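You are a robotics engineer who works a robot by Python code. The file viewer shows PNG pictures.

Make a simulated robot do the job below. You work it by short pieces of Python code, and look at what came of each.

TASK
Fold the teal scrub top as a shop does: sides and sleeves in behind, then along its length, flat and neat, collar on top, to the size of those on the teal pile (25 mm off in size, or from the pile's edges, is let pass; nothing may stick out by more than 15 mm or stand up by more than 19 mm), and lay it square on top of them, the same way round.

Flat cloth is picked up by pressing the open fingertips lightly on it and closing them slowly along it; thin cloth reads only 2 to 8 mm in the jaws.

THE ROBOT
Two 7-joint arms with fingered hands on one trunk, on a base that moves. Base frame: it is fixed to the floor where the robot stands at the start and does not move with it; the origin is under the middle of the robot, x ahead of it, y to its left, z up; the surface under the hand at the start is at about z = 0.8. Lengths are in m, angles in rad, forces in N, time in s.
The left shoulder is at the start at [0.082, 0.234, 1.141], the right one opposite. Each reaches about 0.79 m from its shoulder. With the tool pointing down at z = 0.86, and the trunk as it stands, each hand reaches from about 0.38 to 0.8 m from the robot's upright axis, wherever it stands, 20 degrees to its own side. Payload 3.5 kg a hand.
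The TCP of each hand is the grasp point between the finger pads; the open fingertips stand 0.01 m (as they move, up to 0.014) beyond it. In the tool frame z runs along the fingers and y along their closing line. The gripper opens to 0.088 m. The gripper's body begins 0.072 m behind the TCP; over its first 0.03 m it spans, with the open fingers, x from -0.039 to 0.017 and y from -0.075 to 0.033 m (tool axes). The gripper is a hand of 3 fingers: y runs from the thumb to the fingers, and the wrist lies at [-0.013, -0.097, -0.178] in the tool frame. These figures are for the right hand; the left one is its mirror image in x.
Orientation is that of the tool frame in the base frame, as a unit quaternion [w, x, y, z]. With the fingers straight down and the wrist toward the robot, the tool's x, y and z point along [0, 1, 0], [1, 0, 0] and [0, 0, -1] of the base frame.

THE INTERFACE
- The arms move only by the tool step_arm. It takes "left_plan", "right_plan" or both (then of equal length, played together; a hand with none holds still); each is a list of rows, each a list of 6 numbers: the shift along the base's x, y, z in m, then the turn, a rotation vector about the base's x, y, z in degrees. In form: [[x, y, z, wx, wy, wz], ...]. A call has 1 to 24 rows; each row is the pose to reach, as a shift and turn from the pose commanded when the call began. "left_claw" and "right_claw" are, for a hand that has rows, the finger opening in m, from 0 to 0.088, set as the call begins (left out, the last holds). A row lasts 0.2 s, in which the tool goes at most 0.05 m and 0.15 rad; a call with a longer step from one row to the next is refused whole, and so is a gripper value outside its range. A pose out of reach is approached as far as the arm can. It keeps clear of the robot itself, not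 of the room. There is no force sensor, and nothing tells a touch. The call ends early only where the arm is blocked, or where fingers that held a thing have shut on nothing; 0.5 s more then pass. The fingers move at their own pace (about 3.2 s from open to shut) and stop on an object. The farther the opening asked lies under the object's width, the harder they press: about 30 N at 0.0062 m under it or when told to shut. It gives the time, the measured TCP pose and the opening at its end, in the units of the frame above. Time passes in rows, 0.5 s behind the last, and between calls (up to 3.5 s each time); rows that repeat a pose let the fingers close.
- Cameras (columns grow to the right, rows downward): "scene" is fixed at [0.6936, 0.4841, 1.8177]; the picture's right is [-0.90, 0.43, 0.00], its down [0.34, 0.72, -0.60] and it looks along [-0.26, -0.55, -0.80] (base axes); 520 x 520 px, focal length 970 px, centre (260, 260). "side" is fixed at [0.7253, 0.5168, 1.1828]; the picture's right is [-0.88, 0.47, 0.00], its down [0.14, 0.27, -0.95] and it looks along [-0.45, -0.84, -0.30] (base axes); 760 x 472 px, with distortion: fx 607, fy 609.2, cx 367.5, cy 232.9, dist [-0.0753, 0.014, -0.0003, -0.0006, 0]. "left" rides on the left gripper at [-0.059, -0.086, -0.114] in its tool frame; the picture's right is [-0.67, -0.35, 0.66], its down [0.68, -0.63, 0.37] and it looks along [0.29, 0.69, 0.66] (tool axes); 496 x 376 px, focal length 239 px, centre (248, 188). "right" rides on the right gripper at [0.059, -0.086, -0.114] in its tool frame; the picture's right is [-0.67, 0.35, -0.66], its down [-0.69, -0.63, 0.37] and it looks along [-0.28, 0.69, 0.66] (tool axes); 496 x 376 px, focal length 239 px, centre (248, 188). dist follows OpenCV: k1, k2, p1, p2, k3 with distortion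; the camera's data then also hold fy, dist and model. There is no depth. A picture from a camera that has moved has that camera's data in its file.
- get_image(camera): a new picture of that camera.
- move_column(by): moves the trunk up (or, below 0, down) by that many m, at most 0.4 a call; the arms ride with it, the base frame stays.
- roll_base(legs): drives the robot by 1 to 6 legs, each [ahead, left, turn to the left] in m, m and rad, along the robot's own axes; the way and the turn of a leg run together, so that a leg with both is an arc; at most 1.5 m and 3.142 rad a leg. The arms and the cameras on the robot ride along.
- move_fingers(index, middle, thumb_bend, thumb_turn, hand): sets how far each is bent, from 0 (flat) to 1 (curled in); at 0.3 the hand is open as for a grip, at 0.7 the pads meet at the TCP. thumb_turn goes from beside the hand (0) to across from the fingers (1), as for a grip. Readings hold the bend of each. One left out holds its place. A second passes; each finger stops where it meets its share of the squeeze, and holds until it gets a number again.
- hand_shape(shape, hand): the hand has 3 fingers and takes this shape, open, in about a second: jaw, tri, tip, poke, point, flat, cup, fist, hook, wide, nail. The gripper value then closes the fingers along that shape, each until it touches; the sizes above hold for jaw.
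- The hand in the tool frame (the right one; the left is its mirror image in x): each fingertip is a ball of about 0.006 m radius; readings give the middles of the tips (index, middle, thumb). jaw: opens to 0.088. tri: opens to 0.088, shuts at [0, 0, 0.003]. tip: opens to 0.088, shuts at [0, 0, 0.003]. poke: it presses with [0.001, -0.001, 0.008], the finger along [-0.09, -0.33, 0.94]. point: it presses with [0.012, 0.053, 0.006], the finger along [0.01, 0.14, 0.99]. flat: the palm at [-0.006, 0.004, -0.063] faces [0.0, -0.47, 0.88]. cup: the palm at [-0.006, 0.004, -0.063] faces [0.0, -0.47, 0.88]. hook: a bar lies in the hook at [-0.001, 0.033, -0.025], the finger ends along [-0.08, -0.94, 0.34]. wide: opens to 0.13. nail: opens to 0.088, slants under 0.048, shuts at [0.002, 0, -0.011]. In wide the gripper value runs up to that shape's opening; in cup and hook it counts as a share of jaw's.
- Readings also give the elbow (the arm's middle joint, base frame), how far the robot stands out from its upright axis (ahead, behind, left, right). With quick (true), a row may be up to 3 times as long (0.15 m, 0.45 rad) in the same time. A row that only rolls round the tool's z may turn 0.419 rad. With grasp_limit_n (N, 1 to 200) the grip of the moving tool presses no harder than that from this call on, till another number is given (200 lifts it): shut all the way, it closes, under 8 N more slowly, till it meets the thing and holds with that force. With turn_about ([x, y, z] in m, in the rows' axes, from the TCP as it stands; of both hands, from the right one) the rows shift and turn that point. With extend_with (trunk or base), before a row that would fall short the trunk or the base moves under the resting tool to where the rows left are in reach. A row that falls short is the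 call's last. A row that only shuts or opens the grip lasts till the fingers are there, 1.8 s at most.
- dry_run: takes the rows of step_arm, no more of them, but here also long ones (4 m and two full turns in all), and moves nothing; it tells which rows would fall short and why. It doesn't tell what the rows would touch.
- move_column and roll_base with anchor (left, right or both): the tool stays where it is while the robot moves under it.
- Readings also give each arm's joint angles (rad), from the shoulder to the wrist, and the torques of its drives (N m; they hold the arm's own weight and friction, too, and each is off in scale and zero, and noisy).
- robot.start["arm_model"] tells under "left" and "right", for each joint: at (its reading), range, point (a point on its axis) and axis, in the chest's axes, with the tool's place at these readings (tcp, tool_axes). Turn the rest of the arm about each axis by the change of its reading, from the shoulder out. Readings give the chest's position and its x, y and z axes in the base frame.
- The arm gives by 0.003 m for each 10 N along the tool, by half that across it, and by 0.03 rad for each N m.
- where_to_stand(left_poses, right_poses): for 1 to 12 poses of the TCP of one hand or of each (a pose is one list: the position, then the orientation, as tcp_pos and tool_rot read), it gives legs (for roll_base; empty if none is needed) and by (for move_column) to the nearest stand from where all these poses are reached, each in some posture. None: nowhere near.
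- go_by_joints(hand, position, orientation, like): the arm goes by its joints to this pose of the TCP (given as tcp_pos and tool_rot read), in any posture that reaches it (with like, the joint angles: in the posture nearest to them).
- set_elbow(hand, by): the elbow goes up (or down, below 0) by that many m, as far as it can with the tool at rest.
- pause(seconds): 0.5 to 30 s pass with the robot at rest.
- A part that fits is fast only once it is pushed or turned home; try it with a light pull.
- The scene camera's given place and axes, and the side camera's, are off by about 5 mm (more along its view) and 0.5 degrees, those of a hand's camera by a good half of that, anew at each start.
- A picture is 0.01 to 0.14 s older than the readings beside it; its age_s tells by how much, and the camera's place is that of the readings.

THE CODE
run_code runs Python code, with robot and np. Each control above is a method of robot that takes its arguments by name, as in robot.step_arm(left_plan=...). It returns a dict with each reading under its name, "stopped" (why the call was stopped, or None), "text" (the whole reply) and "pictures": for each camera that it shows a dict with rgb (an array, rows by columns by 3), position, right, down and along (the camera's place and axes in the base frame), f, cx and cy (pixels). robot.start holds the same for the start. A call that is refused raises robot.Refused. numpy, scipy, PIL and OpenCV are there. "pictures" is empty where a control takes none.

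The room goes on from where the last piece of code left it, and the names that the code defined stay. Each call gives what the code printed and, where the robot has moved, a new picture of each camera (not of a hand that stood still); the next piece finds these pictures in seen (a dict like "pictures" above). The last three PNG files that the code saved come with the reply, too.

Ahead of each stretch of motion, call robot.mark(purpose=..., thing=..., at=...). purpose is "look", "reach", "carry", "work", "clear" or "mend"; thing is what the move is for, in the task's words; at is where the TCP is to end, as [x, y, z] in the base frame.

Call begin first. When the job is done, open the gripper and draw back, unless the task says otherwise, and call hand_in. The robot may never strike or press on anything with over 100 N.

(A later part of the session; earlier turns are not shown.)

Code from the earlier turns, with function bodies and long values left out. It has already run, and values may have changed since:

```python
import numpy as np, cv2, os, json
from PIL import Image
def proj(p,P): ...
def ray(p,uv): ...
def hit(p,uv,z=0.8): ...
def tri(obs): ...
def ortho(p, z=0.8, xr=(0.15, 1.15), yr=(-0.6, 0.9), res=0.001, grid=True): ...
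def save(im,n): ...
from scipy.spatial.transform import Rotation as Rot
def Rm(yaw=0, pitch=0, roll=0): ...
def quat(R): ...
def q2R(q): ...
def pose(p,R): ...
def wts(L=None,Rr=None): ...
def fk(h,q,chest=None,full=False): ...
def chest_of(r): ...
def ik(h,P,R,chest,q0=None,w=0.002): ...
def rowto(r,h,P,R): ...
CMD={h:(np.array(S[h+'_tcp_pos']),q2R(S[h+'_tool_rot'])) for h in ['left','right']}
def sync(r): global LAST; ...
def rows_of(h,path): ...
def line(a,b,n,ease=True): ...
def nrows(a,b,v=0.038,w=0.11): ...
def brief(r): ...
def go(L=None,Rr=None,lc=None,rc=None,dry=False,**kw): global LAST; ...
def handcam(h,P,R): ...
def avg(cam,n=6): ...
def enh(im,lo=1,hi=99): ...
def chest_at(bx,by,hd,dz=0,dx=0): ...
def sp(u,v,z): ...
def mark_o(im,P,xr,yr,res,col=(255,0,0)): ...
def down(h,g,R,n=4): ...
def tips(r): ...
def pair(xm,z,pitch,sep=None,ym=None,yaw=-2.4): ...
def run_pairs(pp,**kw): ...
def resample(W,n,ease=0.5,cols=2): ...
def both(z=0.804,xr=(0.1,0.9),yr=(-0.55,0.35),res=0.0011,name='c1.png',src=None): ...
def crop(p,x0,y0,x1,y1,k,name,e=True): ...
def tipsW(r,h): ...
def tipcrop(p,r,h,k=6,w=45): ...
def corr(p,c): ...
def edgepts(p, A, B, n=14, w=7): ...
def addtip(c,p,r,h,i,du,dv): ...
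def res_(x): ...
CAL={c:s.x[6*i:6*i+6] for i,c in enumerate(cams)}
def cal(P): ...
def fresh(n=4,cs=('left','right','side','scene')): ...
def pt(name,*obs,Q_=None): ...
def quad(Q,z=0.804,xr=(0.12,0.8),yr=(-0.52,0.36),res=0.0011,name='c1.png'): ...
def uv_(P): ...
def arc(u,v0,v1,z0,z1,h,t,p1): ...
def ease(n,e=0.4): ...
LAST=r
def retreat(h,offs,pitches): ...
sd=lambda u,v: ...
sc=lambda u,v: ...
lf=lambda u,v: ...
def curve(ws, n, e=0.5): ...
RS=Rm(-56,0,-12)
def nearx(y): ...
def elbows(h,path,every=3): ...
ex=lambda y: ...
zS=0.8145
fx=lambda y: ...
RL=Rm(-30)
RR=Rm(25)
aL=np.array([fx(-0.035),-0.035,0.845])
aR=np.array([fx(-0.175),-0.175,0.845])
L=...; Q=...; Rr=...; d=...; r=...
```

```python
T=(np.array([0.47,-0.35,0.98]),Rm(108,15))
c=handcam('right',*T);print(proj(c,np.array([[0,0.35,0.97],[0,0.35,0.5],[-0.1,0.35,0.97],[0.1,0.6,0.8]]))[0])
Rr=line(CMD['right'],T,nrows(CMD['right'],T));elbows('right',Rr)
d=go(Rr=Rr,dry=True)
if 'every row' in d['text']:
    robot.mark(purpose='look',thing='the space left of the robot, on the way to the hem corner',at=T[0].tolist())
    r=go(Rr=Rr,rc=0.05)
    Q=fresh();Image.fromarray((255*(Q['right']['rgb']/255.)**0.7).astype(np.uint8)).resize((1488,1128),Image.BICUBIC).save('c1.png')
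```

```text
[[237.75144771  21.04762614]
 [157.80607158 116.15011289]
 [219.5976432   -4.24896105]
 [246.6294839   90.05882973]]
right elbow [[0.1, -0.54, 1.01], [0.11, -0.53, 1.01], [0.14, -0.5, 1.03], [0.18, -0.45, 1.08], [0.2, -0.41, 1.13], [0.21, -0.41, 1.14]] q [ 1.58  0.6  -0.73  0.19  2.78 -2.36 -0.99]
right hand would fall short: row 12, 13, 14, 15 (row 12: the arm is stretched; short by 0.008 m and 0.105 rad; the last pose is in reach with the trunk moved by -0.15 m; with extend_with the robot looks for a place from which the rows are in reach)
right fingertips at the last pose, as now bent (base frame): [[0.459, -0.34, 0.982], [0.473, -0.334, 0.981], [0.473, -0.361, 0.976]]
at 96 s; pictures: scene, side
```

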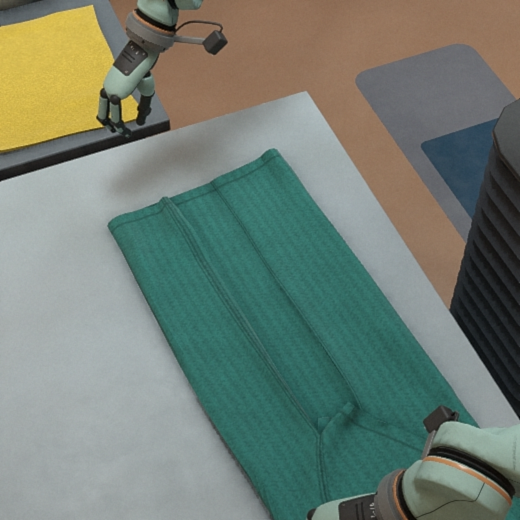

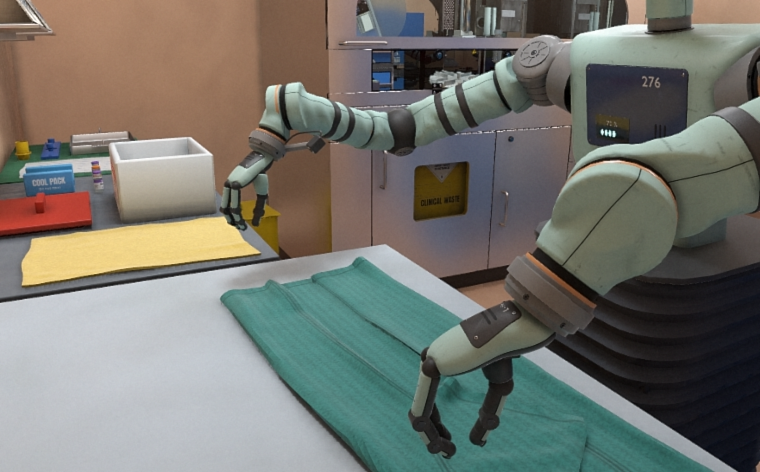

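```python
T=(np.array([0.38,-0.33,0.99]),Rm(97,14))
c=handcam('right',*T);print(proj(c,np.array([[0,0.35,0.97],[0,0.35,0.5],[-0.1,0.35,0.97],[0.1,0.6,0.8]]))[0])
Rr=line(CMD['right'],T,nrows(CMD['right'],T));elbows('right',Rr)
d=go(Rr=Rr,dry=True)
if 'every row' in d['text']:
    robot.mark(purpose='look',thing='the space left of the robot, on the way to the hem corner',at=T[0].tolist())
    r=go(Rr=Rr,rc=0.05)
    Q=fresh();Image.fromarray((255*(Q['right']['rgb']/255.)**0.7).astype(np.uint8)).resize((1488,1128),Image.BICUBIC).save('c1.png')
```

```text
[[216.72603644  -1.89914527]
 [134.62129184 108.27878047]
 [192.58464452 -34.00623087]
 [228.24152189  70.72730837]]
right elbow [[0.09, -0.54, 1.01], [0.09, -0.54, 1.01], [0.1, -0.54, 1.01], [0.12, -0.52, 1.02], [0.14, -0.51, 1.04], [0.14, -0.51, 1.04]] q [ 1.1   0.81 -0.34  1.2   2.6  -2.14 -0.45]
every row is in reach
right fingertips at the last pose, as now bent (base frame): [[0.371, -0.318, 0.991], [0.386, -0.315, 0.991], [0.38, -0.342, 0.986]]
stopped: None t 99.5
  left [0.4788 0.1998 0.8957] w 0.0141 q [ 1.62  1.26 -1.75  1.44  1.82 -0.61  0.4 ] elb [0.141, 0.344, 1.184] tq [11.95, 3.7, 5.37, -1.64, 0.17, 0.17, 0.01]
  right [ 0.3794 -0.3298  0.9917] w 0.0484 q [ 1.11  0.83 -0.36  1.22  2.62 -2.12 -0.45] elb [0.138, -0.512, 1.049] tq [12.49, 7.89, 5.19, 2.56, 0.44, 0.36, 0.01]
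  base [-0.1579, -0.0959, -0.037] chest [-0.1388, -0.0985, 1.1322] [0.9861, -0.0372, -0.1622] [-0.211, 0.244] [0.68, 0.26, 0.53, 0.48]
at 100 s; pictures: scene, right, side, c1.png
```

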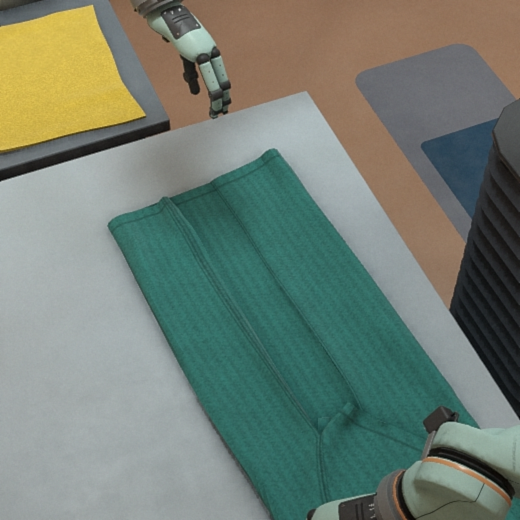

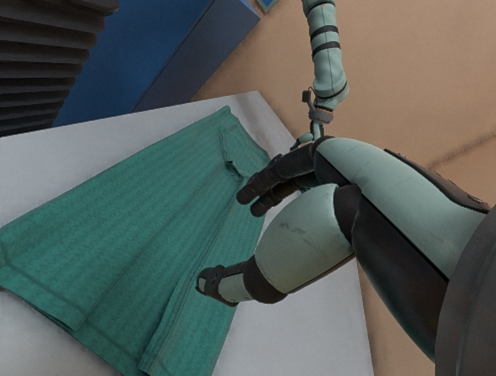

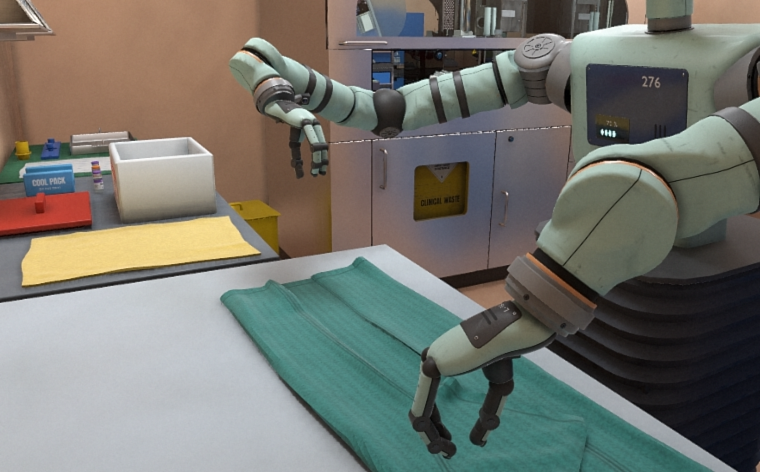

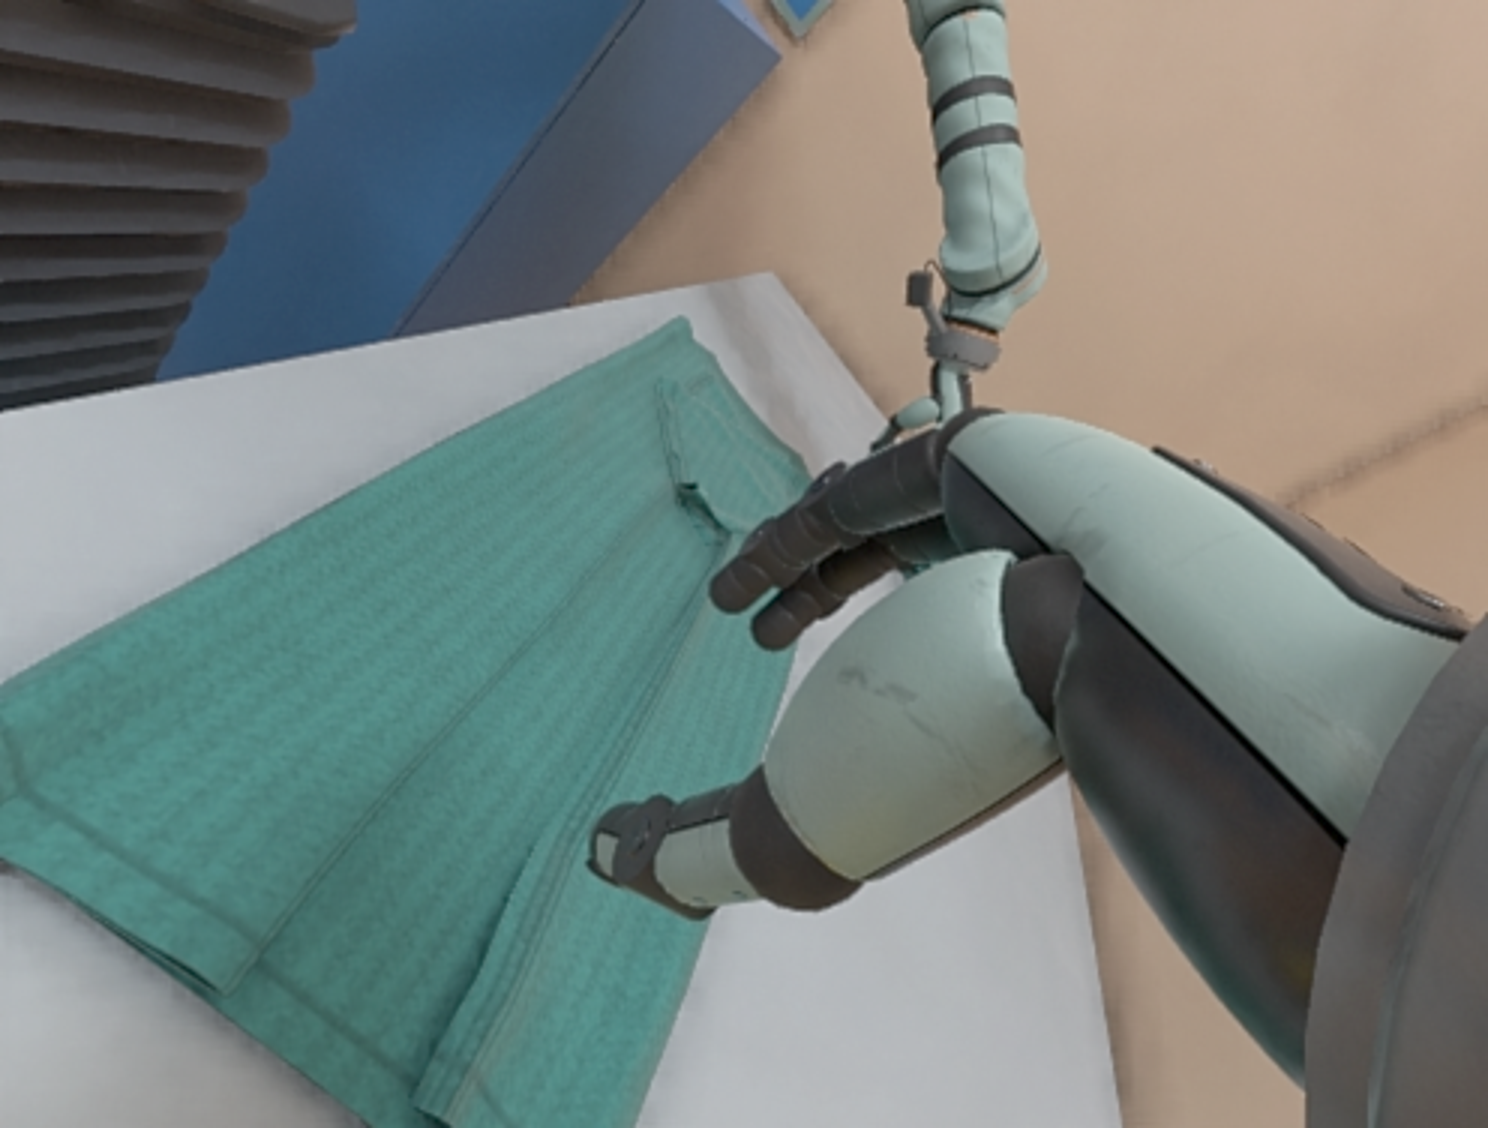

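```python
Q6=Q;p=Q['right']
def hit_y(p,uv,y): o,d=ray(p,uv); return o+d*(y-o[1])/d[1]
def hit_x(p,uv,x): o,d=ray(p,uv); return o+d*(x-o[0])/d[0]
print('table corner',hit(p,(257,91),0.8))
for uv in [(260,19),(190,100)]: print('back edge',uv,hit_y(p,uv,0.80),hit_y(p,uv,0.82))
B=hit_y(p,(260,19),0.80)
for uv in [(240,0),(215,0),(133,110),(175,52)]: print(uv,[np.round(hit_x(p,uv,x),3).tolist() for x in (B[0]-0.02,B[0],B[0]+0.02)])
print('top edge',hit(p,(240,0),B[2]))
Image.fromarray((255*(p['rgb'][0:140,40:300]/255.)**0.55).astype(np.uint8)).resize((1560,840),Image.BICUBIC).save('c1.png')
```

```text
table corner [0.22667943 0.78380419 0.8       ]
back edge (260, 19) [0.01192003 0.8        0.99930883] [0.0066828  0.82       0.99800483]
back edge (190, 100) [0.01655147 0.8        0.48434908] [0.01138877 0.82       0.47475807]
(240, 0) [[-0.008, 0.535, 1.001], [0.012, 0.478, 1.006], [0.032, 0.421, 1.01]]
(215, 0) [[-0.008, 0.381, 0.959], [0.012, 0.333, 0.966], [0.032, 0.286, 0.973]]
(133, 110) [[-0.008, 0.377, 0.472], [0.012, 0.33, 0.507], [0.032, 0.282, 0.542]]
(175, 52) [[-0.008, 0.372, 0.762], [0.012, 0.325, 0.78], [0.032, 0.278, 0.799]]
top edge [-0.01670599  0.55898892  0.99930883]
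at 100 s; pictures: c1.png
```

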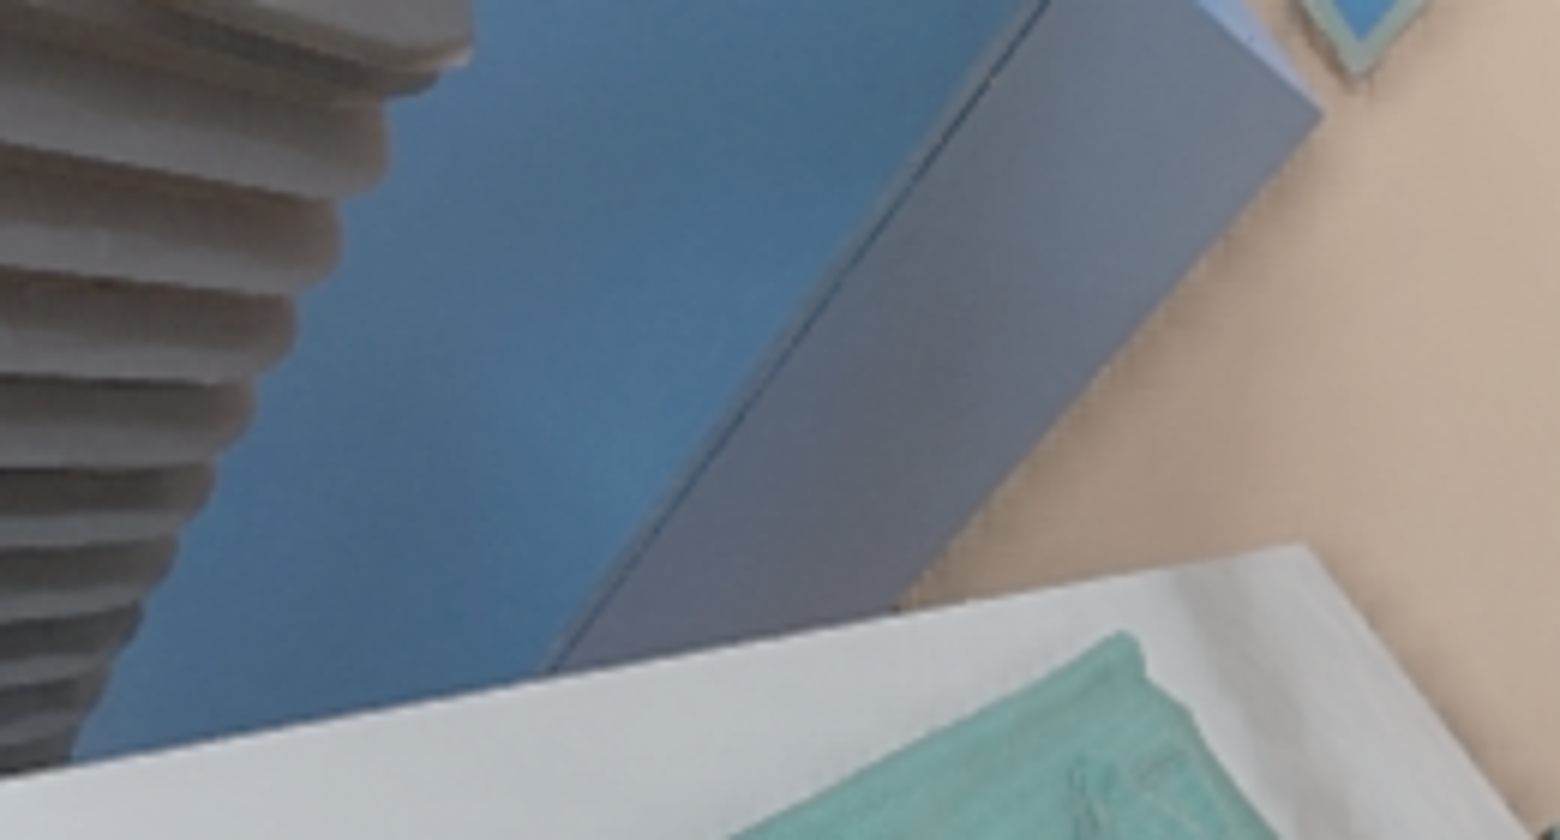

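```python
Q=Q6
xr=(0.2,0.6);yr=(-0.42,-0.15)
save(np.hstack([ortho(Q['scene'],0.808,xr,yr,0.0005),ortho(Q['right'],0.808,xr,yr,0.0005),ortho(Q['left'],0.808,xr,(0.1,0.37),0.0005)]),'c1.png')
pt('near shoulder (right cam only)',('right',(227.5,105)),('side',(700,486)))
print(hit(Q['right'],(227.5,105),0.815),hit(Q['left'],(247,333),0.812))
def chest_model(bx,by,hd,dz=0.0):
    # dz: column height relative to the start
    tilt=0.1675-0.94*dz; x=0.0235-0.29*dz
    Rz=Rot.from_euler('z',hd).as_matrix()
    return (np.array([bx,by,0])+Rz@np.array([x,0,1.1275+dz]),Rz@Rot.from_euler('y',tilt).as_matrix())
def box_d(P,lo,hi): return np.linalg.norm(np.maximum(0,np.maximum(np.array(lo)-P,P-np.array(hi))),axis=-1)
def clear(h,q,ch):
    P,T,pts=fk(h,q,ch,True)
    seg=np.vstack([np.linspace(pts[1],pts[3],8),np.linspace(pts[3],pts[5],8),np.linspace(pts[5],pts[6],3)])
    cab=box_d(seg,(-1,0.345,0),(0.005,0.8,1.005)).min()-0.06
    tab=box_d(seg,(0.17,-0.48,0.7),(1,0.8,0.83)).min()-0.055
    wall=0.78-seg[:,1].max()-0.06
    loc=(seg[3:]-ch[0])@ch[1]
    body=box_d(loc,(-0.1,-0.14,-0.2),(0.11,0.14,0.08)).min()-0.05
    return np.round([cab,tab,wall,body],2),np.round(pts[3],2)
def check(h,path,ch,q=None,show=3):
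    q=np.array(LAST[h+'_joint angles']) if q is None else q; worst=np.ones(4)*9; me=0
    for i,(P,R) in enumerate(path):
        q,e,ea=ik(h,np.array(P,float),R,ch,q); c,el=clear(h,q,ch); worst=np.minimum(worst,c); me=max(me,e+0.003*ea)
        if show and (i%show==0 or i==len(path)-1): print('  ',h,np.round(P,2),'err',round(e,3),round(ea,1),'elb',el,'clr',c,'q',np.round(q,1))
    print(h,'worst clear (cab,tab,wall,body)',worst,'maxerr',round(me,4)); return q
# hem-up fold, left = far corner, right = near corner
for B in [(-0.05,-0.24,-0.04)]:
    ch=chest_model(*B)
    qL=check('left',line((np.array([0.58,0.06,0.9]),Rm(-20)),(np.array([0.49,-0.325,0.812]),Rm(-87)),6)+line((np.array([0.49,-0.325,0.812]),Rm(-87)),(np.array([0.485,-0.13,1.04]),Rm(-87,10)),3),ch)
    qR=check('right',line((np.array([0.48,-0.47,0.99]),Rm(97,14)),(np.array([0.295,-0.335,0.812]),Rm(93)),4)+line((np.array([0.295,-0.335,0.812]),Rm(93)),(np.array([0.287,-0.14,1.04]),Rm(93,-5)),3),ch)
ch=chest_model(-0.05,-0.02,-0.04)
check('left',line((np.array([0.485,0.09,1.04]),Rm(-87,10)),(np.array([0.47,0.28,0.84]),Rm(-87,35)),4),ch,qL)
check('right',line((np.array([0.287,0.08,1.04]),Rm(93,-5)),(np.array([0.27,0.27,0.84]),Rm(93,-15)),4),ch,qR)
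```

```text
near shoulder (right cam only) [0.2497 0.2728 0.8135] [0.0105 0.0105]
[0.24038971 0.29143616 0.815     ] [0.49894981 0.29581696 0.812     ]
   left [0.57 0.01 0.89] err 0.0 0.0 elb [0.26 0.2  1.18] clr [0.26 0.14 0.52 0.14] q [ 1.6  1.2 -1.7  1.5  1.8 -0.6  0.4]
   left [ 0.52 -0.21  0.84] err 0.0 0.0 elb [0.33 0.09 1.12] clr [0.31 0.09 0.63 0.11] q [ 1.5  0.8 -1.6  1.5  1.9 -0.7 -0.1]
   left [ 0.49 -0.27  0.88] err 0.0 0.0 elb [0.33 0.07 1.11] clr [0.31 0.13 0.65 0.1 ] q [ 1.5  0.7 -1.4  1.4  2.2 -0.9 -0.4]
   left [ 0.48 -0.13  1.04] err 0.0 0.0 elb [0.27 0.18 1.17] clr [0.27 0.27 0.54 0.13] q [ 1.6  1.2 -1.2  1.6  2.6 -1.2 -0.5]
left worst clear (cab,tab,wall,body) [0.26 0.06 0.52 0.08] maxerr 0.0
   right [ 0.44 -0.44  0.95] err 0.0 0.0 elb [ 0.22 -0.67  1.  ] clr [0.77 0.19 1.2  0.13] q [ 0.9  0.8 -0.3  1.5  2.5 -2.  -0.4]
   right [ 0.3  -0.34  0.81] err 0.0 0.0 elb [ 0.13 -0.63  0.89] clr [0.74 0.06 1.12 0.11] q [ 0.5  0.6 -0.5  2.1  1.7 -1.8 -0.1]
   right [ 0.29 -0.14  1.04] err 0.0 0.0 elb [ 0.32 -0.47  1.08] clr [0.58 0.19 0.91 0.06] q [ 1.5  0.3 -0.8  1.9  2.  -1.9  0.7]
right worst clear (cab,tab,wall,body) [0.58 0.06 0.91 0.06] maxerr 0.0
   left [0.48 0.13 1.  ] err 0.0 0.0 elb [0.25 0.43 1.15] clr [0.12 0.23 0.29 0.15] q [ 1.4  1.2 -1.1  1.6  2.7 -1.2 -0.7]
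   left [0.47 0.28 0.84] err 0.0 0.0 elb [0.19 0.43 0.98] clr [0.06 0.03 0.26 0.14] q [ 0.7  0.9 -0.3  1.   2.8 -1.9 -1.1]
left worst clear (cab,tab,wall,body) [0.06 0.03 0.26 0.14] maxerr 0.0001
   right [0.28 0.12 1.  ] err 0.0 0.0 elb [ 0.31 -0.21  1.06] clr [0.36 0.17 0.65 0.05] q [ 1.5  0.2 -0.8  1.8  1.9 -1.9  0.7]
   right [0.27 0.27 0.84] err 0.0 0.0 elb [ 0.24 -0.06  1.06] clr [ 0.24  0.1   0.48 -0.01] q [ 1.6 -0.4 -1.2  0.9  1.6 -1.4  0.3]
right worst clear (cab,tab,wall,body) [ 0.24  0.1   0.48 -0.01] maxerr 0.0001
at 100 s; pictures: c1.png
```

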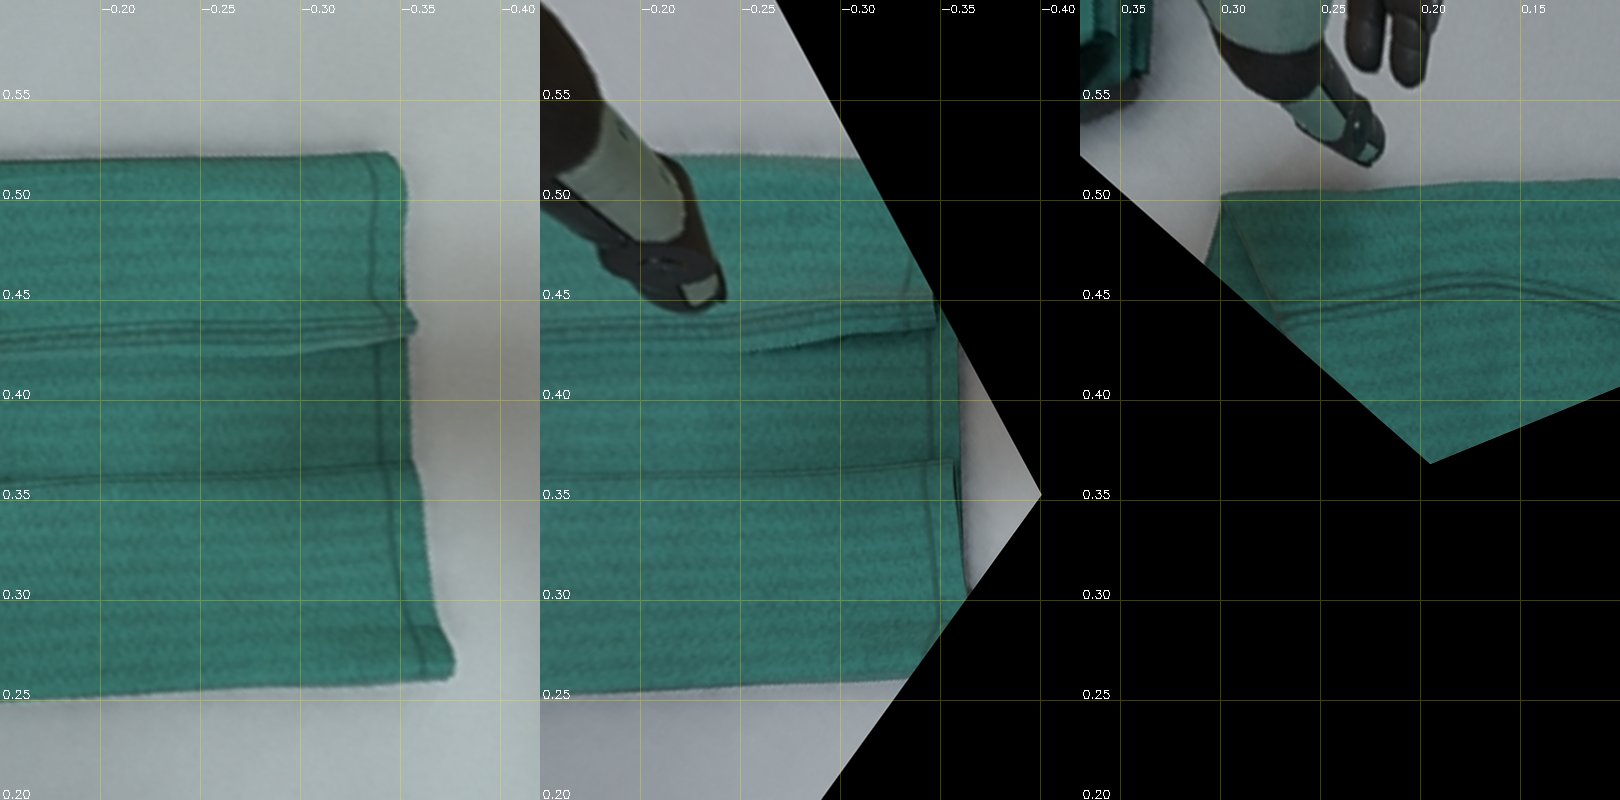

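```python
for B in [(-0.10,0.02,0.15),(-0.09,0.0,0.3)]:
    print(B);ch=chest_model(*B)
    qL2=check('left',line((np.array([0.485,0.09,1.04]),Rm(-80,10)),(np.array([0.47,0.28,0.84]),Rm(-80,30)),4),ch,qL,show=4)
    qR2=check('right',line((np.array([0.287,0.08,1.04]),Rm(85,-5)),(np.array([0.27,0.27,0.84]),Rm(85,-15)),4),ch,qR,show=4)
print('fold-end pinch')
for B in [(-0.10,0.02,0.15),(-0.09,0.0,0.3),(-0.1,-0.15,0.4)]:
    print(B);ch=chest_model(*B)
    a=check('left',line((np.array([0.47,0.28,0.95]),Rm(-60)),(np.array([0.33,0.1,0.95]),Rm(15)),5)+line((np.array([0.33,0.1,0.95]),Rm(15)),(np.array([0.29,-0.01,0.812]),Rm(88)),5)+line((np.array([0.29,-0.01,0.812]),Rm(88)),(np.array([0.29,0.15,1.18]),Rm(75,10)),4),ch,qL2,show=3)
    b=check('right',line((np.array([0.3,0.1,0.95]),Rm(85)),(np.array([0.47,-0.0,0.812]),Rm(92)),3)+line((np.array([0.47,-0.0,0.812]),Rm(92)),(np.array([0.47,0.12,1.18]),Rm(75,10)),4),ch,qR2,show=3)
```

```text
(-0.1, 0.02, 0.15)
   left [0.48 0.13 1.  ] err 0.0 0.0 elb [0.22 0.4  1.14] clr [0.08 0.23 0.32 0.1 ] q [ 1.6  0.7 -1.2  1.1  2.6 -1.2 -0.7]
   left [0.47 0.28 0.84] err 0.0 0.0 elb [0.18 0.42 1.01] clr [0.03 0.04 0.27 0.11] q [ 1.1  0.7 -0.8  0.7  2.8 -1.6 -1.2]
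left worst clear (cab,tab,wall,body) [0.03 0.04 0.27 0.1 ] maxerr 0.0001
   right [0.28 0.12 1.  ] err 0.0 0.0 elb [ 0.31 -0.21  1.05] clr [0.36 0.17 0.65 0.09] q [ 1.3  0.5 -0.8  2.   1.9 -1.9  0.8]
   right [0.27 0.27 0.84] err 0.0 0.0 elb [ 0.25 -0.06  1.  ] clr [0.23 0.1  0.48 0.03] q [ 1.3 -0.  -1.   1.3  1.4 -1.6  0.6]
right worst clear (cab,tab,wall,body) [0.23 0.1  0.48 0.03] maxerr 0.0
(-0.09, 0.0, 0.3)
   left [0.48 0.13 1.  ] err 0.0 0.0 elb [0.2  0.36 1.14] clr [0.09 0.23 0.36 0.08] q [ 1.7  0.5 -1.2  0.9  2.7 -1.3 -0.7]
   left [0.47 0.28 0.84] err 0.006 1.7 elb [0.19 0.35 1.04] clr [0.05 0.04 0.27 0.08] q [ 1.3  0.4 -0.8  0.2  2.8 -1.8 -1.3]
left worst clear (cab,tab,wall,body) [0.04 0.04 0.27 0.08] maxerr 0.0112
   right [0.28 0.12 1.  ] err 0.0 0.0 elb [ 0.35 -0.21  1.06] clr [0.36 0.17 0.65 0.1 ] q [ 1.3  0.6 -0.7  2.1  1.9 -1.9  1. ]
   right [0.27 0.27 0.84] err 0.0 0.0 elb [ 0.29 -0.06  0.99] clr [0.23 0.1  0.48 0.04] q [ 1.3  0.1 -1.   1.4  1.4 -1.7  0.7]
right worst clear (cab,tab,wall,body) [0.23 0.1  0.48 0.04] maxerr 0.0
fold-end pinch
(-0.1, 0.02, 0.15)
   left [0.45 0.25 0.95] err 0.0 0.0 elb [0.15 0.48 1.08] clr [0.05 0.19 0.24 0.13] q [ 1.2  1.  -0.8  1.6  1.9 -1.3  0.2]
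   left [0.35 0.13 0.95] err 0.0 0.0 elb [0.21 0.42 1.11] clr [0.07 0.2  0.3  0.11] q [ 1.5  0.8 -1.2  2.1  1.5 -2.   2.2]
   left [0.31 0.06 0.9 ] err 0.0 0.0 elb [0.2  0.18 1.3 ] clr [0.11 0.15 0.46 0.01] q [ 2.4  0.2 -2.1  1.9  2.  -1.4  3. ]
   left [ 0.29 -0.01  0.81] err 0.011 8.9 elb [0.16 0.06 1.22] clr [ 0.11  0.07  0.46 -0.04] q [ 2.4 -0.3 -2.4  1.3  2.8 -1.2  3. ]
   left [0.29 0.12 1.11] err 0.003 1.7 elb [0.08 0.19 1.41] clr [0.12 0.34 0.46 0.04] q [ 2.9  0.4 -2.2  1.8  2.8 -1.8  3. ]
   left [0.29 0.15 1.18] err 0.004 2.3 elb [0.06 0.24 1.43] clr [0.12 0.35 0.46 0.06] q [ 2.9  0.6 -2.1  1.8  2.8 -2.   3. ]
left worst clear (cab,tab,wall,body) [ 0.05  0.07  0.24 -0.05] maxerr 0.0378
   right [0.35 0.07 0.91] err 0.0 0.0 elb [ 0.26 -0.27  0.97] clr [0.43 0.09 0.71 0.1 ] q [ 1.   0.6 -0.6  1.9  1.7 -1.7  0.3]
   right [0.47 0.02 0.89] err 0.0 0.0 elb [ 0.27 -0.26  0.98] clr [0.5  0.1  0.76 0.1 ] q [ 1.   0.6 -0.5  1.4  1.8 -1.7 -0.2]
   right [0.47 0.12 1.18] err 0.0 0.0 elb [ 0.32 -0.19  1.16] clr [0.5  0.26 0.69 0.08] q [ 1.7  0.5 -0.5  1.2  2.  -1.8  0.4]
right worst clear (cab,tab,wall,body) [0.43 0.06 0.69 0.08] maxerr 0.0
(-0.09, 0.0, 0.3)
   left [0.45 0.25 0.95] err 0.0 0.0 elb [0.14 0.45 1.09] clr [0.05 0.2  0.27 0.11] q [ 1.4  0.8 -0.9  1.4  1.9 -1.3  0. ]
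   left [0.35 0.13 0.95] err 0.0 0.0 elb [0.17 0.41 1.12] clr [0.07 0.2  0.31 0.1 ] q [ 1.6  0.7 -1.2  2.1  1.5 -1.9  2. ]
   left [0.31 0.06 0.9 ] err 0.0 0.0 elb [0.2  0.22 1.26] clr [0.12 0.15 0.48 0.02] q [ 2.2  0.2 -1.9  1.8  1.9 -1.6  3. ]
   left [ 0.29 -0.01  0.81] err 0.009 6.6 elb [0.15 0.06 1.21] clr [ 0.12  0.07  0.48 -0.04] q [ 2.4 -0.4 -2.3  1.3  2.8 -1.3  3. ]
   left [0.29 0.12 1.11] err 0.0 0.0 elb [0.07 0.17 1.41] clr [0.13 0.34 0.48 0.03] q [ 2.9  0.3 -2.1  1.7  2.8 -1.8  2.9]
   left [0.29 0.15 1.18] err 0.0 0.0 elb [0.04 0.22 1.43] clr [0.13 0.36 0.48 0.05] q [ 2.9  0.5 -2.1  1.7  2.8 -2.   2.9]
left worst clear (cab,tab,wall,body) [ 0.05  0.07  0.26 -0.05] maxerr 0.029
   right [0.35 0.07 0.91] err 0.0 0.0 elb [ 0.3  -0.28  0.97] clr [0.43 0.08 0.71 0.12] q [ 0.9  0.7 -0.6  2.   1.7 -1.7  0.4]
   right [0.47 0.02 0.89] err 0.0 0.0 elb [ 0.3  -0.29  0.97] clr [0.5  0.09 0.76 0.12] q [ 0.9  0.7 -0.4  1.6  1.8 -1.6 -0.1]
   right [0.47 0.12 1.18] err 0.0 0.0 elb [ 0.36 -0.2   1.15] clr [0.5  0.26 0.69 0.1 ] q [ 1.6  0.7 -0.5  1.4  2.  -1.8  0.5]
right worst clear (cab,tab,wall,body) [0.43 0.06 0.69 0.1 ] maxerr 0.0
(-0.1, -0.15, 0.4)
   left [0.45 0.25 0.95] err 0.0 0.0 elb [0.11 0.3  1.12] clr [0.1  0.2  0.39 0.1 ] q [ 1.5  0.7 -1.1  0.8  2.4 -1.4 -0.5]
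   left [0.35 0.13 0.95] err 0.0 0.0 elb [0.06 0.35 1.14] clr [0.09 0.2  0.37 0.12] q [ 1.5  1.  -1.3  2.   1.4 -1.4  1.5]
   left [0.31 0.06 0.9 ] err 0.0 0.0 elb [0.14 0.26 1.16] clr [0.15 0.15 0.46 0.09] q [ 1.8  0.6 -1.6  2.   1.6 -2.   2.8]
   left [ 0.29 -0.01  0.81] err 0.0 0.0 elb [ 0.15 -0.03  1.24] clr [ 0.23  0.06  0.63 -0.03] q [ 2.4 -0.2 -2.4  1.5  2.6 -1.1  3. ]
   left [0.29 0.12 1.11] err 0.0 0.0 elb [0.02 0.08 1.42] clr [0.24 0.34 0.63 0.05] q [ 2.9  0.4 -2.4  1.8  2.6 -1.4  2.5]
   left [0.29 0.15 1.18] err 0.0 0.0 elb [-0.01  0.13  1.43] clr [0.24 0.39 0.59 0.07] q [ 2.9  0.6 -2.4  1.8  2.5 -1.6  2.5]
left worst clear (cab,tab,wall,body) [ 0.07  0.06  0.37 -0.03] maxerr 0.0002
   right [0.35 0.07 0.91] err 0.0 0.0 elb [ 0.33 -0.29  0.98] clr [0.43 0.1  0.71 0.09] q [ 1.1  0.5 -0.7  1.7  1.5 -1.6  0.5]
   right [0.47 0.02 0.89] err 0.0 0.0 elb [ 0.33 -0.32  0.99] clr [0.55 0.1  0.76 0.1 ] q [ 1.1  0.5 -0.6  1.4  1.6 -1.5 -0. ]
   right [0.47 0.12 1.18] err 0.0 0.0 elb [ 0.34 -0.22  1.18] clr [0.57 0.27 0.69 0.07] q [ 1.8  0.4 -0.5  1.   1.7 -1.7  0.4]
right worst clear (cab,tab,wall,body) [0.43 0.06 0.69 0.07] maxerr 0.0
at 100 s; pictures: none, as the robot has not moved
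```

```python
c=corr(handcam('left',(0.2851,0.036,0.8235),RS),CAL['left'])
for z in [0.1,0.2,0.3]:
    print(z,[np.round(hit(c,uv,z)[:2]-[-0.158,-0.096],3).tolist() for uv in [(463,215),(455,225),(470,300),(490,365),(496,190)]])
ch=chest_model(-0.055,-0.32,-0.04)
qL=check('left',line((np.array([0.58,-0.02,0.9]),Rm(-20)),(np.array([0.49,-0.33,0.812]),Rm(-85)),6)+line((np.array([0.49,-0.33,0.812]),Rm(-85)),(np.array([0.49,-0.45,0.85]),Rm(-85)),2)+line((np.array([0.49,-0.45,0.85]),Rm(-85)),(np.array([0.485,-0.25,1.04]),Rm(-85,10)),3),ch)
qR=check('right',line((np.array([0.48,-0.55,0.99]),Rm(97,14)),(np.array([0.295,-0.34,0.812]),Rm(90)),4)+line((np.array([0.295,-0.34,0.812]),Rm(90)),(np.array([0.295,-0.46,0.85]),Rm(90)),2)+line((np.array([0.295,-0.46,0.85]),Rm(90)),(np.array([0.287,-0.26,1.04]),Rm(90,-5)),3),ch)
ch=chest_model(-0.07,-0.07,-0.04)
check('left',line((np.array([0.475,0.0,1.04]),Rm(-85,10)),(np.array([0.47,0.15,0.84]),Rm(-85,35)),4),ch,qL)
check('right',line((np.array([0.277,-0.01,1.04]),Rm(90,-5)),(np.array([0.27,0.14,0.84]),Rm(90,-20)),4),ch,qR)
```

```text
0.1 [[0.198, -0.191], [0.222, -0.161], [0.236, 0.04], [0.233, 0.173], [0.11, -0.262]]
0.2 [[0.218, -0.147], [0.24, -0.121], [0.252, 0.056], [0.249, 0.174], [0.141, -0.209]]
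0.3 [[0.239, -0.103], [0.257, -0.08], [0.267, 0.073], [0.265, 0.175], [0.171, -0.157]]
   left [ 0.57 -0.06  0.89] err 0.0 0.0 elb [0.25 0.12 1.18] clr [0.31 0.14 0.6  0.14] q [ 1.6  1.3 -1.7  1.5  1.8 -0.6  0.3]
   left [ 0.52 -0.24  0.84] err 0.0 0.0 elb [0.3  0.05 1.12] clr [0.36 0.09 0.67 0.12] q [ 1.5  0.9 -1.6  1.5  2.  -0.7 -0.2]
   left [ 0.49 -0.39  0.83] err 0.0 0.0 elb [ 0.33 -0.07  1.09] clr [0.39 0.08 0.79 0.08] q [ 1.5  0.5 -1.5  1.2  2.1 -0.8 -0.4]
   left [ 0.49 -0.31  0.98] err 0.0 0.0 elb [0.31 0.04 1.16] clr [0.37 0.22 0.68 0.11] q [ 1.6  0.9 -1.3  1.5  2.4 -1.  -0.4]
   left [ 0.48 -0.25  1.04] err 0.0 0.0 elb [0.28 0.08 1.18] clr [0.35 0.27 0.64 0.13] q [ 1.6  1.1 -1.2  1.6  2.5 -1.1 -0.4]
left worst clear (cab,tab,wall,body) [0.31 0.06 0.6  0.06] maxerr 0.0
   right [ 0.44 -0.51  0.95] err 0.0 0.0 elb [ 0.22 -0.74  1.  ] clr [0.85 0.21 1.28 0.13] q [ 1.   0.8 -0.3  1.5  2.4 -1.9 -0.4]
   right [ 0.3  -0.34  0.81] err 0.0 0.0 elb [ 0.16 -0.66  0.88] clr [0.75 0.06 1.12 0.09] q [ 0.6  0.5 -0.7  2.1  1.6 -1.7  0.1]
   right [ 0.29 -0.4   0.91] err 0.0 0.0 elb [ 0.2  -0.72  0.95] clr [0.8  0.16 1.18 0.12] q [ 0.8  0.7 -0.6  2.3  1.9 -1.8  0.3]
   right [ 0.29 -0.26  1.04] err 0.0 0.0 elb [ 0.31 -0.59  1.08] clr [0.68 0.22 1.03 0.08] q [ 1.5  0.4 -0.8  2.   2.1 -1.9  0.7]
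right worst clear (cab,tab,wall,body) [0.68 0.06 1.03 0.08] maxerr 0.0
   left [0.47 0.03 1.  ] err 0.0 0.0 elb [0.25 0.36 1.14] clr [0.14 0.23 0.36 0.14] q [ 1.4  1.1 -1.2  1.6  2.6 -1.1 -0.6]
   left [0.47 0.15 0.84] err 0.0 0.0 elb [0.19 0.37 0.99] clr [0.07 0.03 0.35 0.14] q [ 0.8  1.  -0.6  1.2  2.8 -1.4 -1.2]
left worst clear (cab,tab,wall,body) [0.07 0.03 0.33 0.14] maxerr 0.0
   right [0.28 0.02 1.  ] err 0.0 0.0 elb [ 0.3  -0.31  1.06] clr [0.42 0.18 0.74 0.07] q [ 1.4  0.3 -0.8  1.9  1.9 -1.9  0.7]
   right [0.27 0.14 0.84] err 0.0 0.0 elb [ 0.25 -0.17  1.01] clr [0.29 0.1  0.59 0.01] q [ 1.4 -0.2 -1.1  1.2  1.6 -1.7  0.5]
right worst clear (cab,tab,wall,body) [0.29 0.1  0.59 0.01] maxerr 0.0
at 100 s; pictures: none, as the robot has not moved
```

```python
hL=np.array([0.475,-0.350+0.014,0.809]);hR=np.array([0.312,-0.361+0.014,0.809])
RhL=Rm(-84,-4);RhR=Rm(92,7)
robot.mark(purpose='reach',thing='teal scrub top, hem',at=hL.tolist())
r=robot.roll_base(legs=[[0.075,-0.232,0]]);sync(r);brief(r)
TL=(hL+[0,0,0.05],RhL);TR=(hR+[0,0,0.05],RhR)
n=max(nrows(CMD['left'],TL),nrows(CMD['right'],TR))
L=curve([CMD['left'],(hL+[0.01,0.06,0.075],Rm(-72,-3)),TL],n+1);Rr=curve([CMD['right'],(hR+[0.02,-0.04,0.085],Rm(93,9)),TR],n+1)
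d=go(L+[(hL,RhL)],Rr+[(hR,RhR)],dry=True)
if 'every row' in d['text'] and not r['stopped']:
    r=go(L,Rr,lc=0.04,rc=0.04)
    Q=fresh();xr=(0.2,0.6);yr=(-0.45,-0.18)
    ims=[ortho(Q[c],0.806,xr,yr,0.0005) for c in ('scene','right','left')]
    for im in ims: mark_o(im,hL,xr,yr,0.0005);mark_o(im,hR,xr,yr,0.0005)
    save(np.hstack(ims),'c1.png')
```

```text
stopped: None t 101.9
  left [ 0.544  -0.0337  0.8959] w 0.0143 q [ 1.62  1.26 -1.75  1.44  1.82 -0.61  0.4 ] elb [0.206, 0.11, 1.184] tq [12.22, 3.79, 5.34, -1.6, 0.15, 0.2, 0.0]
  right [ 0.4447 -0.5639  0.9917] w 0.0484 q [ 1.1   0.84 -0.36  1.22  2.62 -2.11 -0.45] elb [0.203, -0.746, 1.049] tq [12.74, 7.85, 5.46, 2.78, 0.37, 0.28, -0.04]
  base [-0.0974, -0.3298, -0.038] chest [-0.0735, -0.3323, 1.1322] [0.9861, -0.0368, -0.1621] [-0.21, 0.245] [0.68, 0.26, 0.53, 0.48]
every row is in reach
left fingertips at the last pose, as now bent (base frame): [[0.471, -0.348, 0.805], [0.485, -0.347, 0.805], [0.474, -0.323, 0.808]]
right fingertips at the last pose, as now bent (base frame): [[0.306, -0.315, 0.809], [0.32, -0.315, 0.81], [0.313, -0.377, 0.802]]
stopped: None t 104.9
  left [ 0.4745 -0.3362  0.8594] w 0.0396 q [ 1.56  0.63 -1.47  1.22  2.23 -0.98 -0.45] elb [0.288, -0.043, 1.116] tq [13.96, 3.71, 5.33, -0.14, 0.28, 0.19, 0.03]
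  right [ 0.311  -0.3466  0.8588] w 0.0398 q [ 0.78  0.48 -0.61  1.9   1.74 -1.62 -0.08] elb [0.159, -0.675, 0.921] tq [9.75, 3.05, 5.09, 3.16, 0.29, 0.27, -0.09]
  base [-0.0974, -0.3298, -0.038] chest [-0.0741, -0.3321, 1.133] [0.9863, -0.0367, -0.1609] [-0.21, 0.245] [0.63, 0.26, 0.38, 0.4]
at 105 s; pictures: scene, right, left, side, c1.png
```

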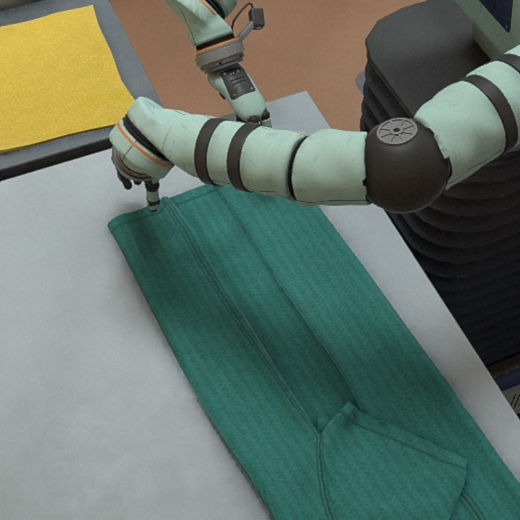

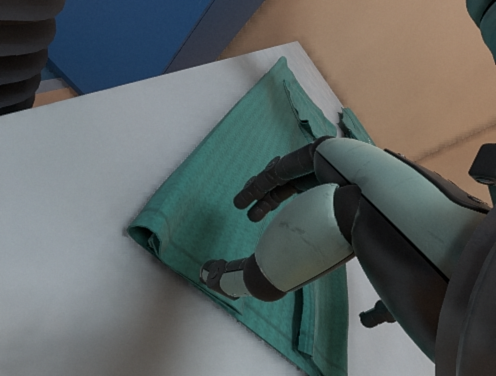

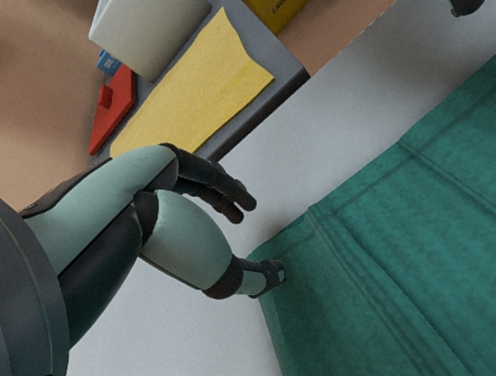

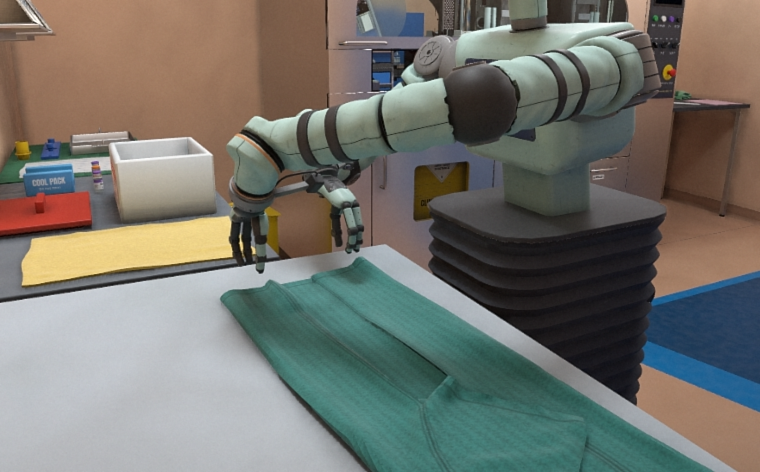

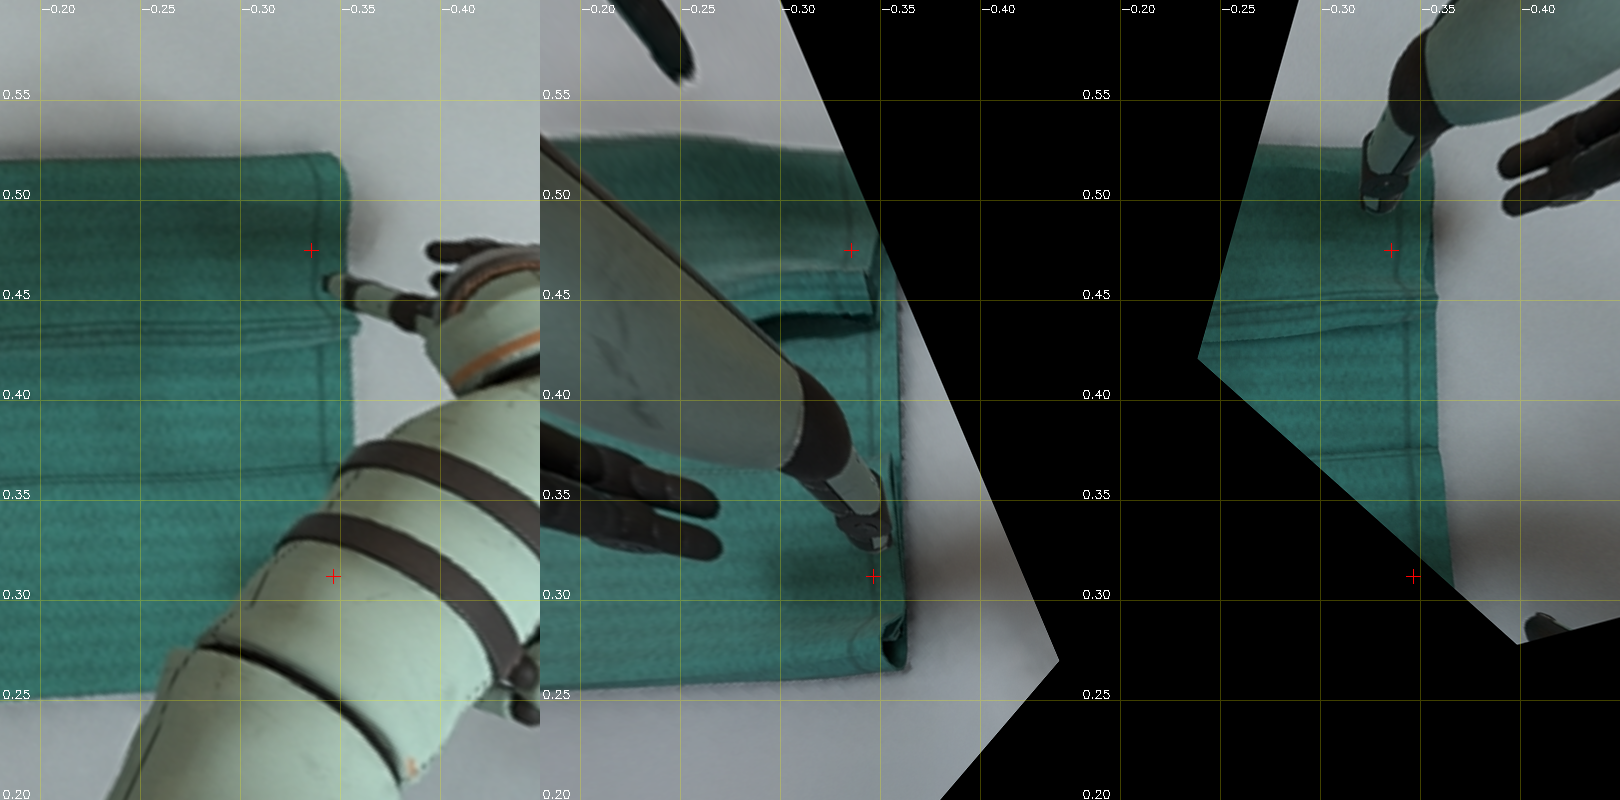

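```python
hL[1]=-0.342;hR[1]=-0.349
r=go(down('left',hL,RhL,3),down('right',hR,RhR,3));tips(r)
for h in ['left','right']: print(np.round(tipsW(r,h),4))
robot.mark(purpose='work',thing='teal scrub top, pinch the hem',at=(hL+[0,0.012,0]).tolist())
sh=np.array([0,0.001,0.0025,0.0045,0.0065,0.0085,0.0105,0.012,0.012,0.012,0.012])
r=go([(hL+[0,s,0],RhL) for s in sh],[(hR+[0,s,0],RhR) for s in sh],lc=0,rc=0);tips(r)
Q=fresh();save(np.hstack([crop(Q['left'],150,120,400,376,3,None),crop(Q['right'],80,120,330,376,3,None)]),'c2.png')
```

```text
stopped: None t 106.3
  left [ 0.4745 -0.3433  0.8124] w 0.0398 q [ 1.47  0.55 -1.46  1.11  2.19 -0.94 -0.53] elb [0.286, -0.059, 1.0829] tq [9.78, 2.83, 2.03, -0.95, -0.19, -0.39, -0.07]
  right [ 0.3109 -0.3492  0.8129] w 0.04 q [ 0.69  0.44 -0.61  1.83  1.66 -1.59 -0.22] elb [0.137, -0.667, 0.8991] tq [6.71, 2.67, 2.02, 1.47, -0.16, -0.39, -0.08]
  base [-0.0974, -0.3298, -0.038] chest [-0.0763, -0.3324, 1.133] [0.9866, -0.0367, -0.1589] [-0.21, 0.245] [0.63, 0.26, 0.36, 0.4]
left [[-0.0048, 0.0262, 0.003], [0.0093, 0.0244, 0.0028], [0.0, -0.0271, 0.0019]] [0.52, 0.52, 0.5, 1.0] [-0.44 -0.   -0.03] [-0.0005 -0.0013  0.0034]
right [[0.0046, 0.0259, 0.0023], [-0.0086, 0.0261, 0.003], [-0.0007, -0.0258, 0.0008]] [0.52, 0.52, 0.5, 1.0] [-0.   -0.12 -0.06] [-0.0011 -0.0002  0.0039]
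[[ 0.4724 -0.3696  0.8078]
 [ 0.4863 -0.3664  0.8081]
 [ 0.4717 -0.3163  0.8122]]
[[ 0.3054 -0.3234  0.8138]
 [ 0.3186 -0.3227  0.8131]
 [ 0.3125 -0.3747  0.809 ]]
stopped: None t 110.9
  left [ 0.4743 -0.3318  0.8119] w 0.0 q [ 1.47  0.58 -1.47  1.14  2.18 -0.94 -0.52] elb [0.285, -0.049, 1.085] tq [10.4, 3.27, 1.91, -0.78, -0.18, -0.35, -0.06]
  right [ 0.3114 -0.3377  0.8118] w 0.0 q [ 0.7   0.41 -0.62  1.81  1.64 -1.58 -0.22] elb [0.14, -0.659, 0.898] tq [7.38, 1.96, 2.7, 2.2, -0.13, -0.14, -0.07]
  base [-0.0974, -0.3298, -0.038] chest [-0.0759, -0.3329, 1.1328] [0.9865, -0.0365, -0.1595] [-0.21, 0.245] [0.63, 0.26, 0.37, 0.39]
left [[-0.0049, -0.0021, 0.0024], [0.0091, -0.0018, 0.0035], [0.0003, -0.0142, 0.0017]] [0.72, 0.72, 0.62, 1.0] [ 0.03 -0.21 -0.04] [-0.0007 -0.0018  0.0029]
right [[0.0051, -0.002, 0.0018], [-0.0089, 0.0001, 0.0022], [-0.0002, -0.0099, 0.0018]] [0.72, 0.72, 0.67, 1.0] [ 0.34 -0.23 -0.06] [-0.0006 -0.0007  0.0028]
at 111 s; pictures: scene, right, left, side, c2.png
```

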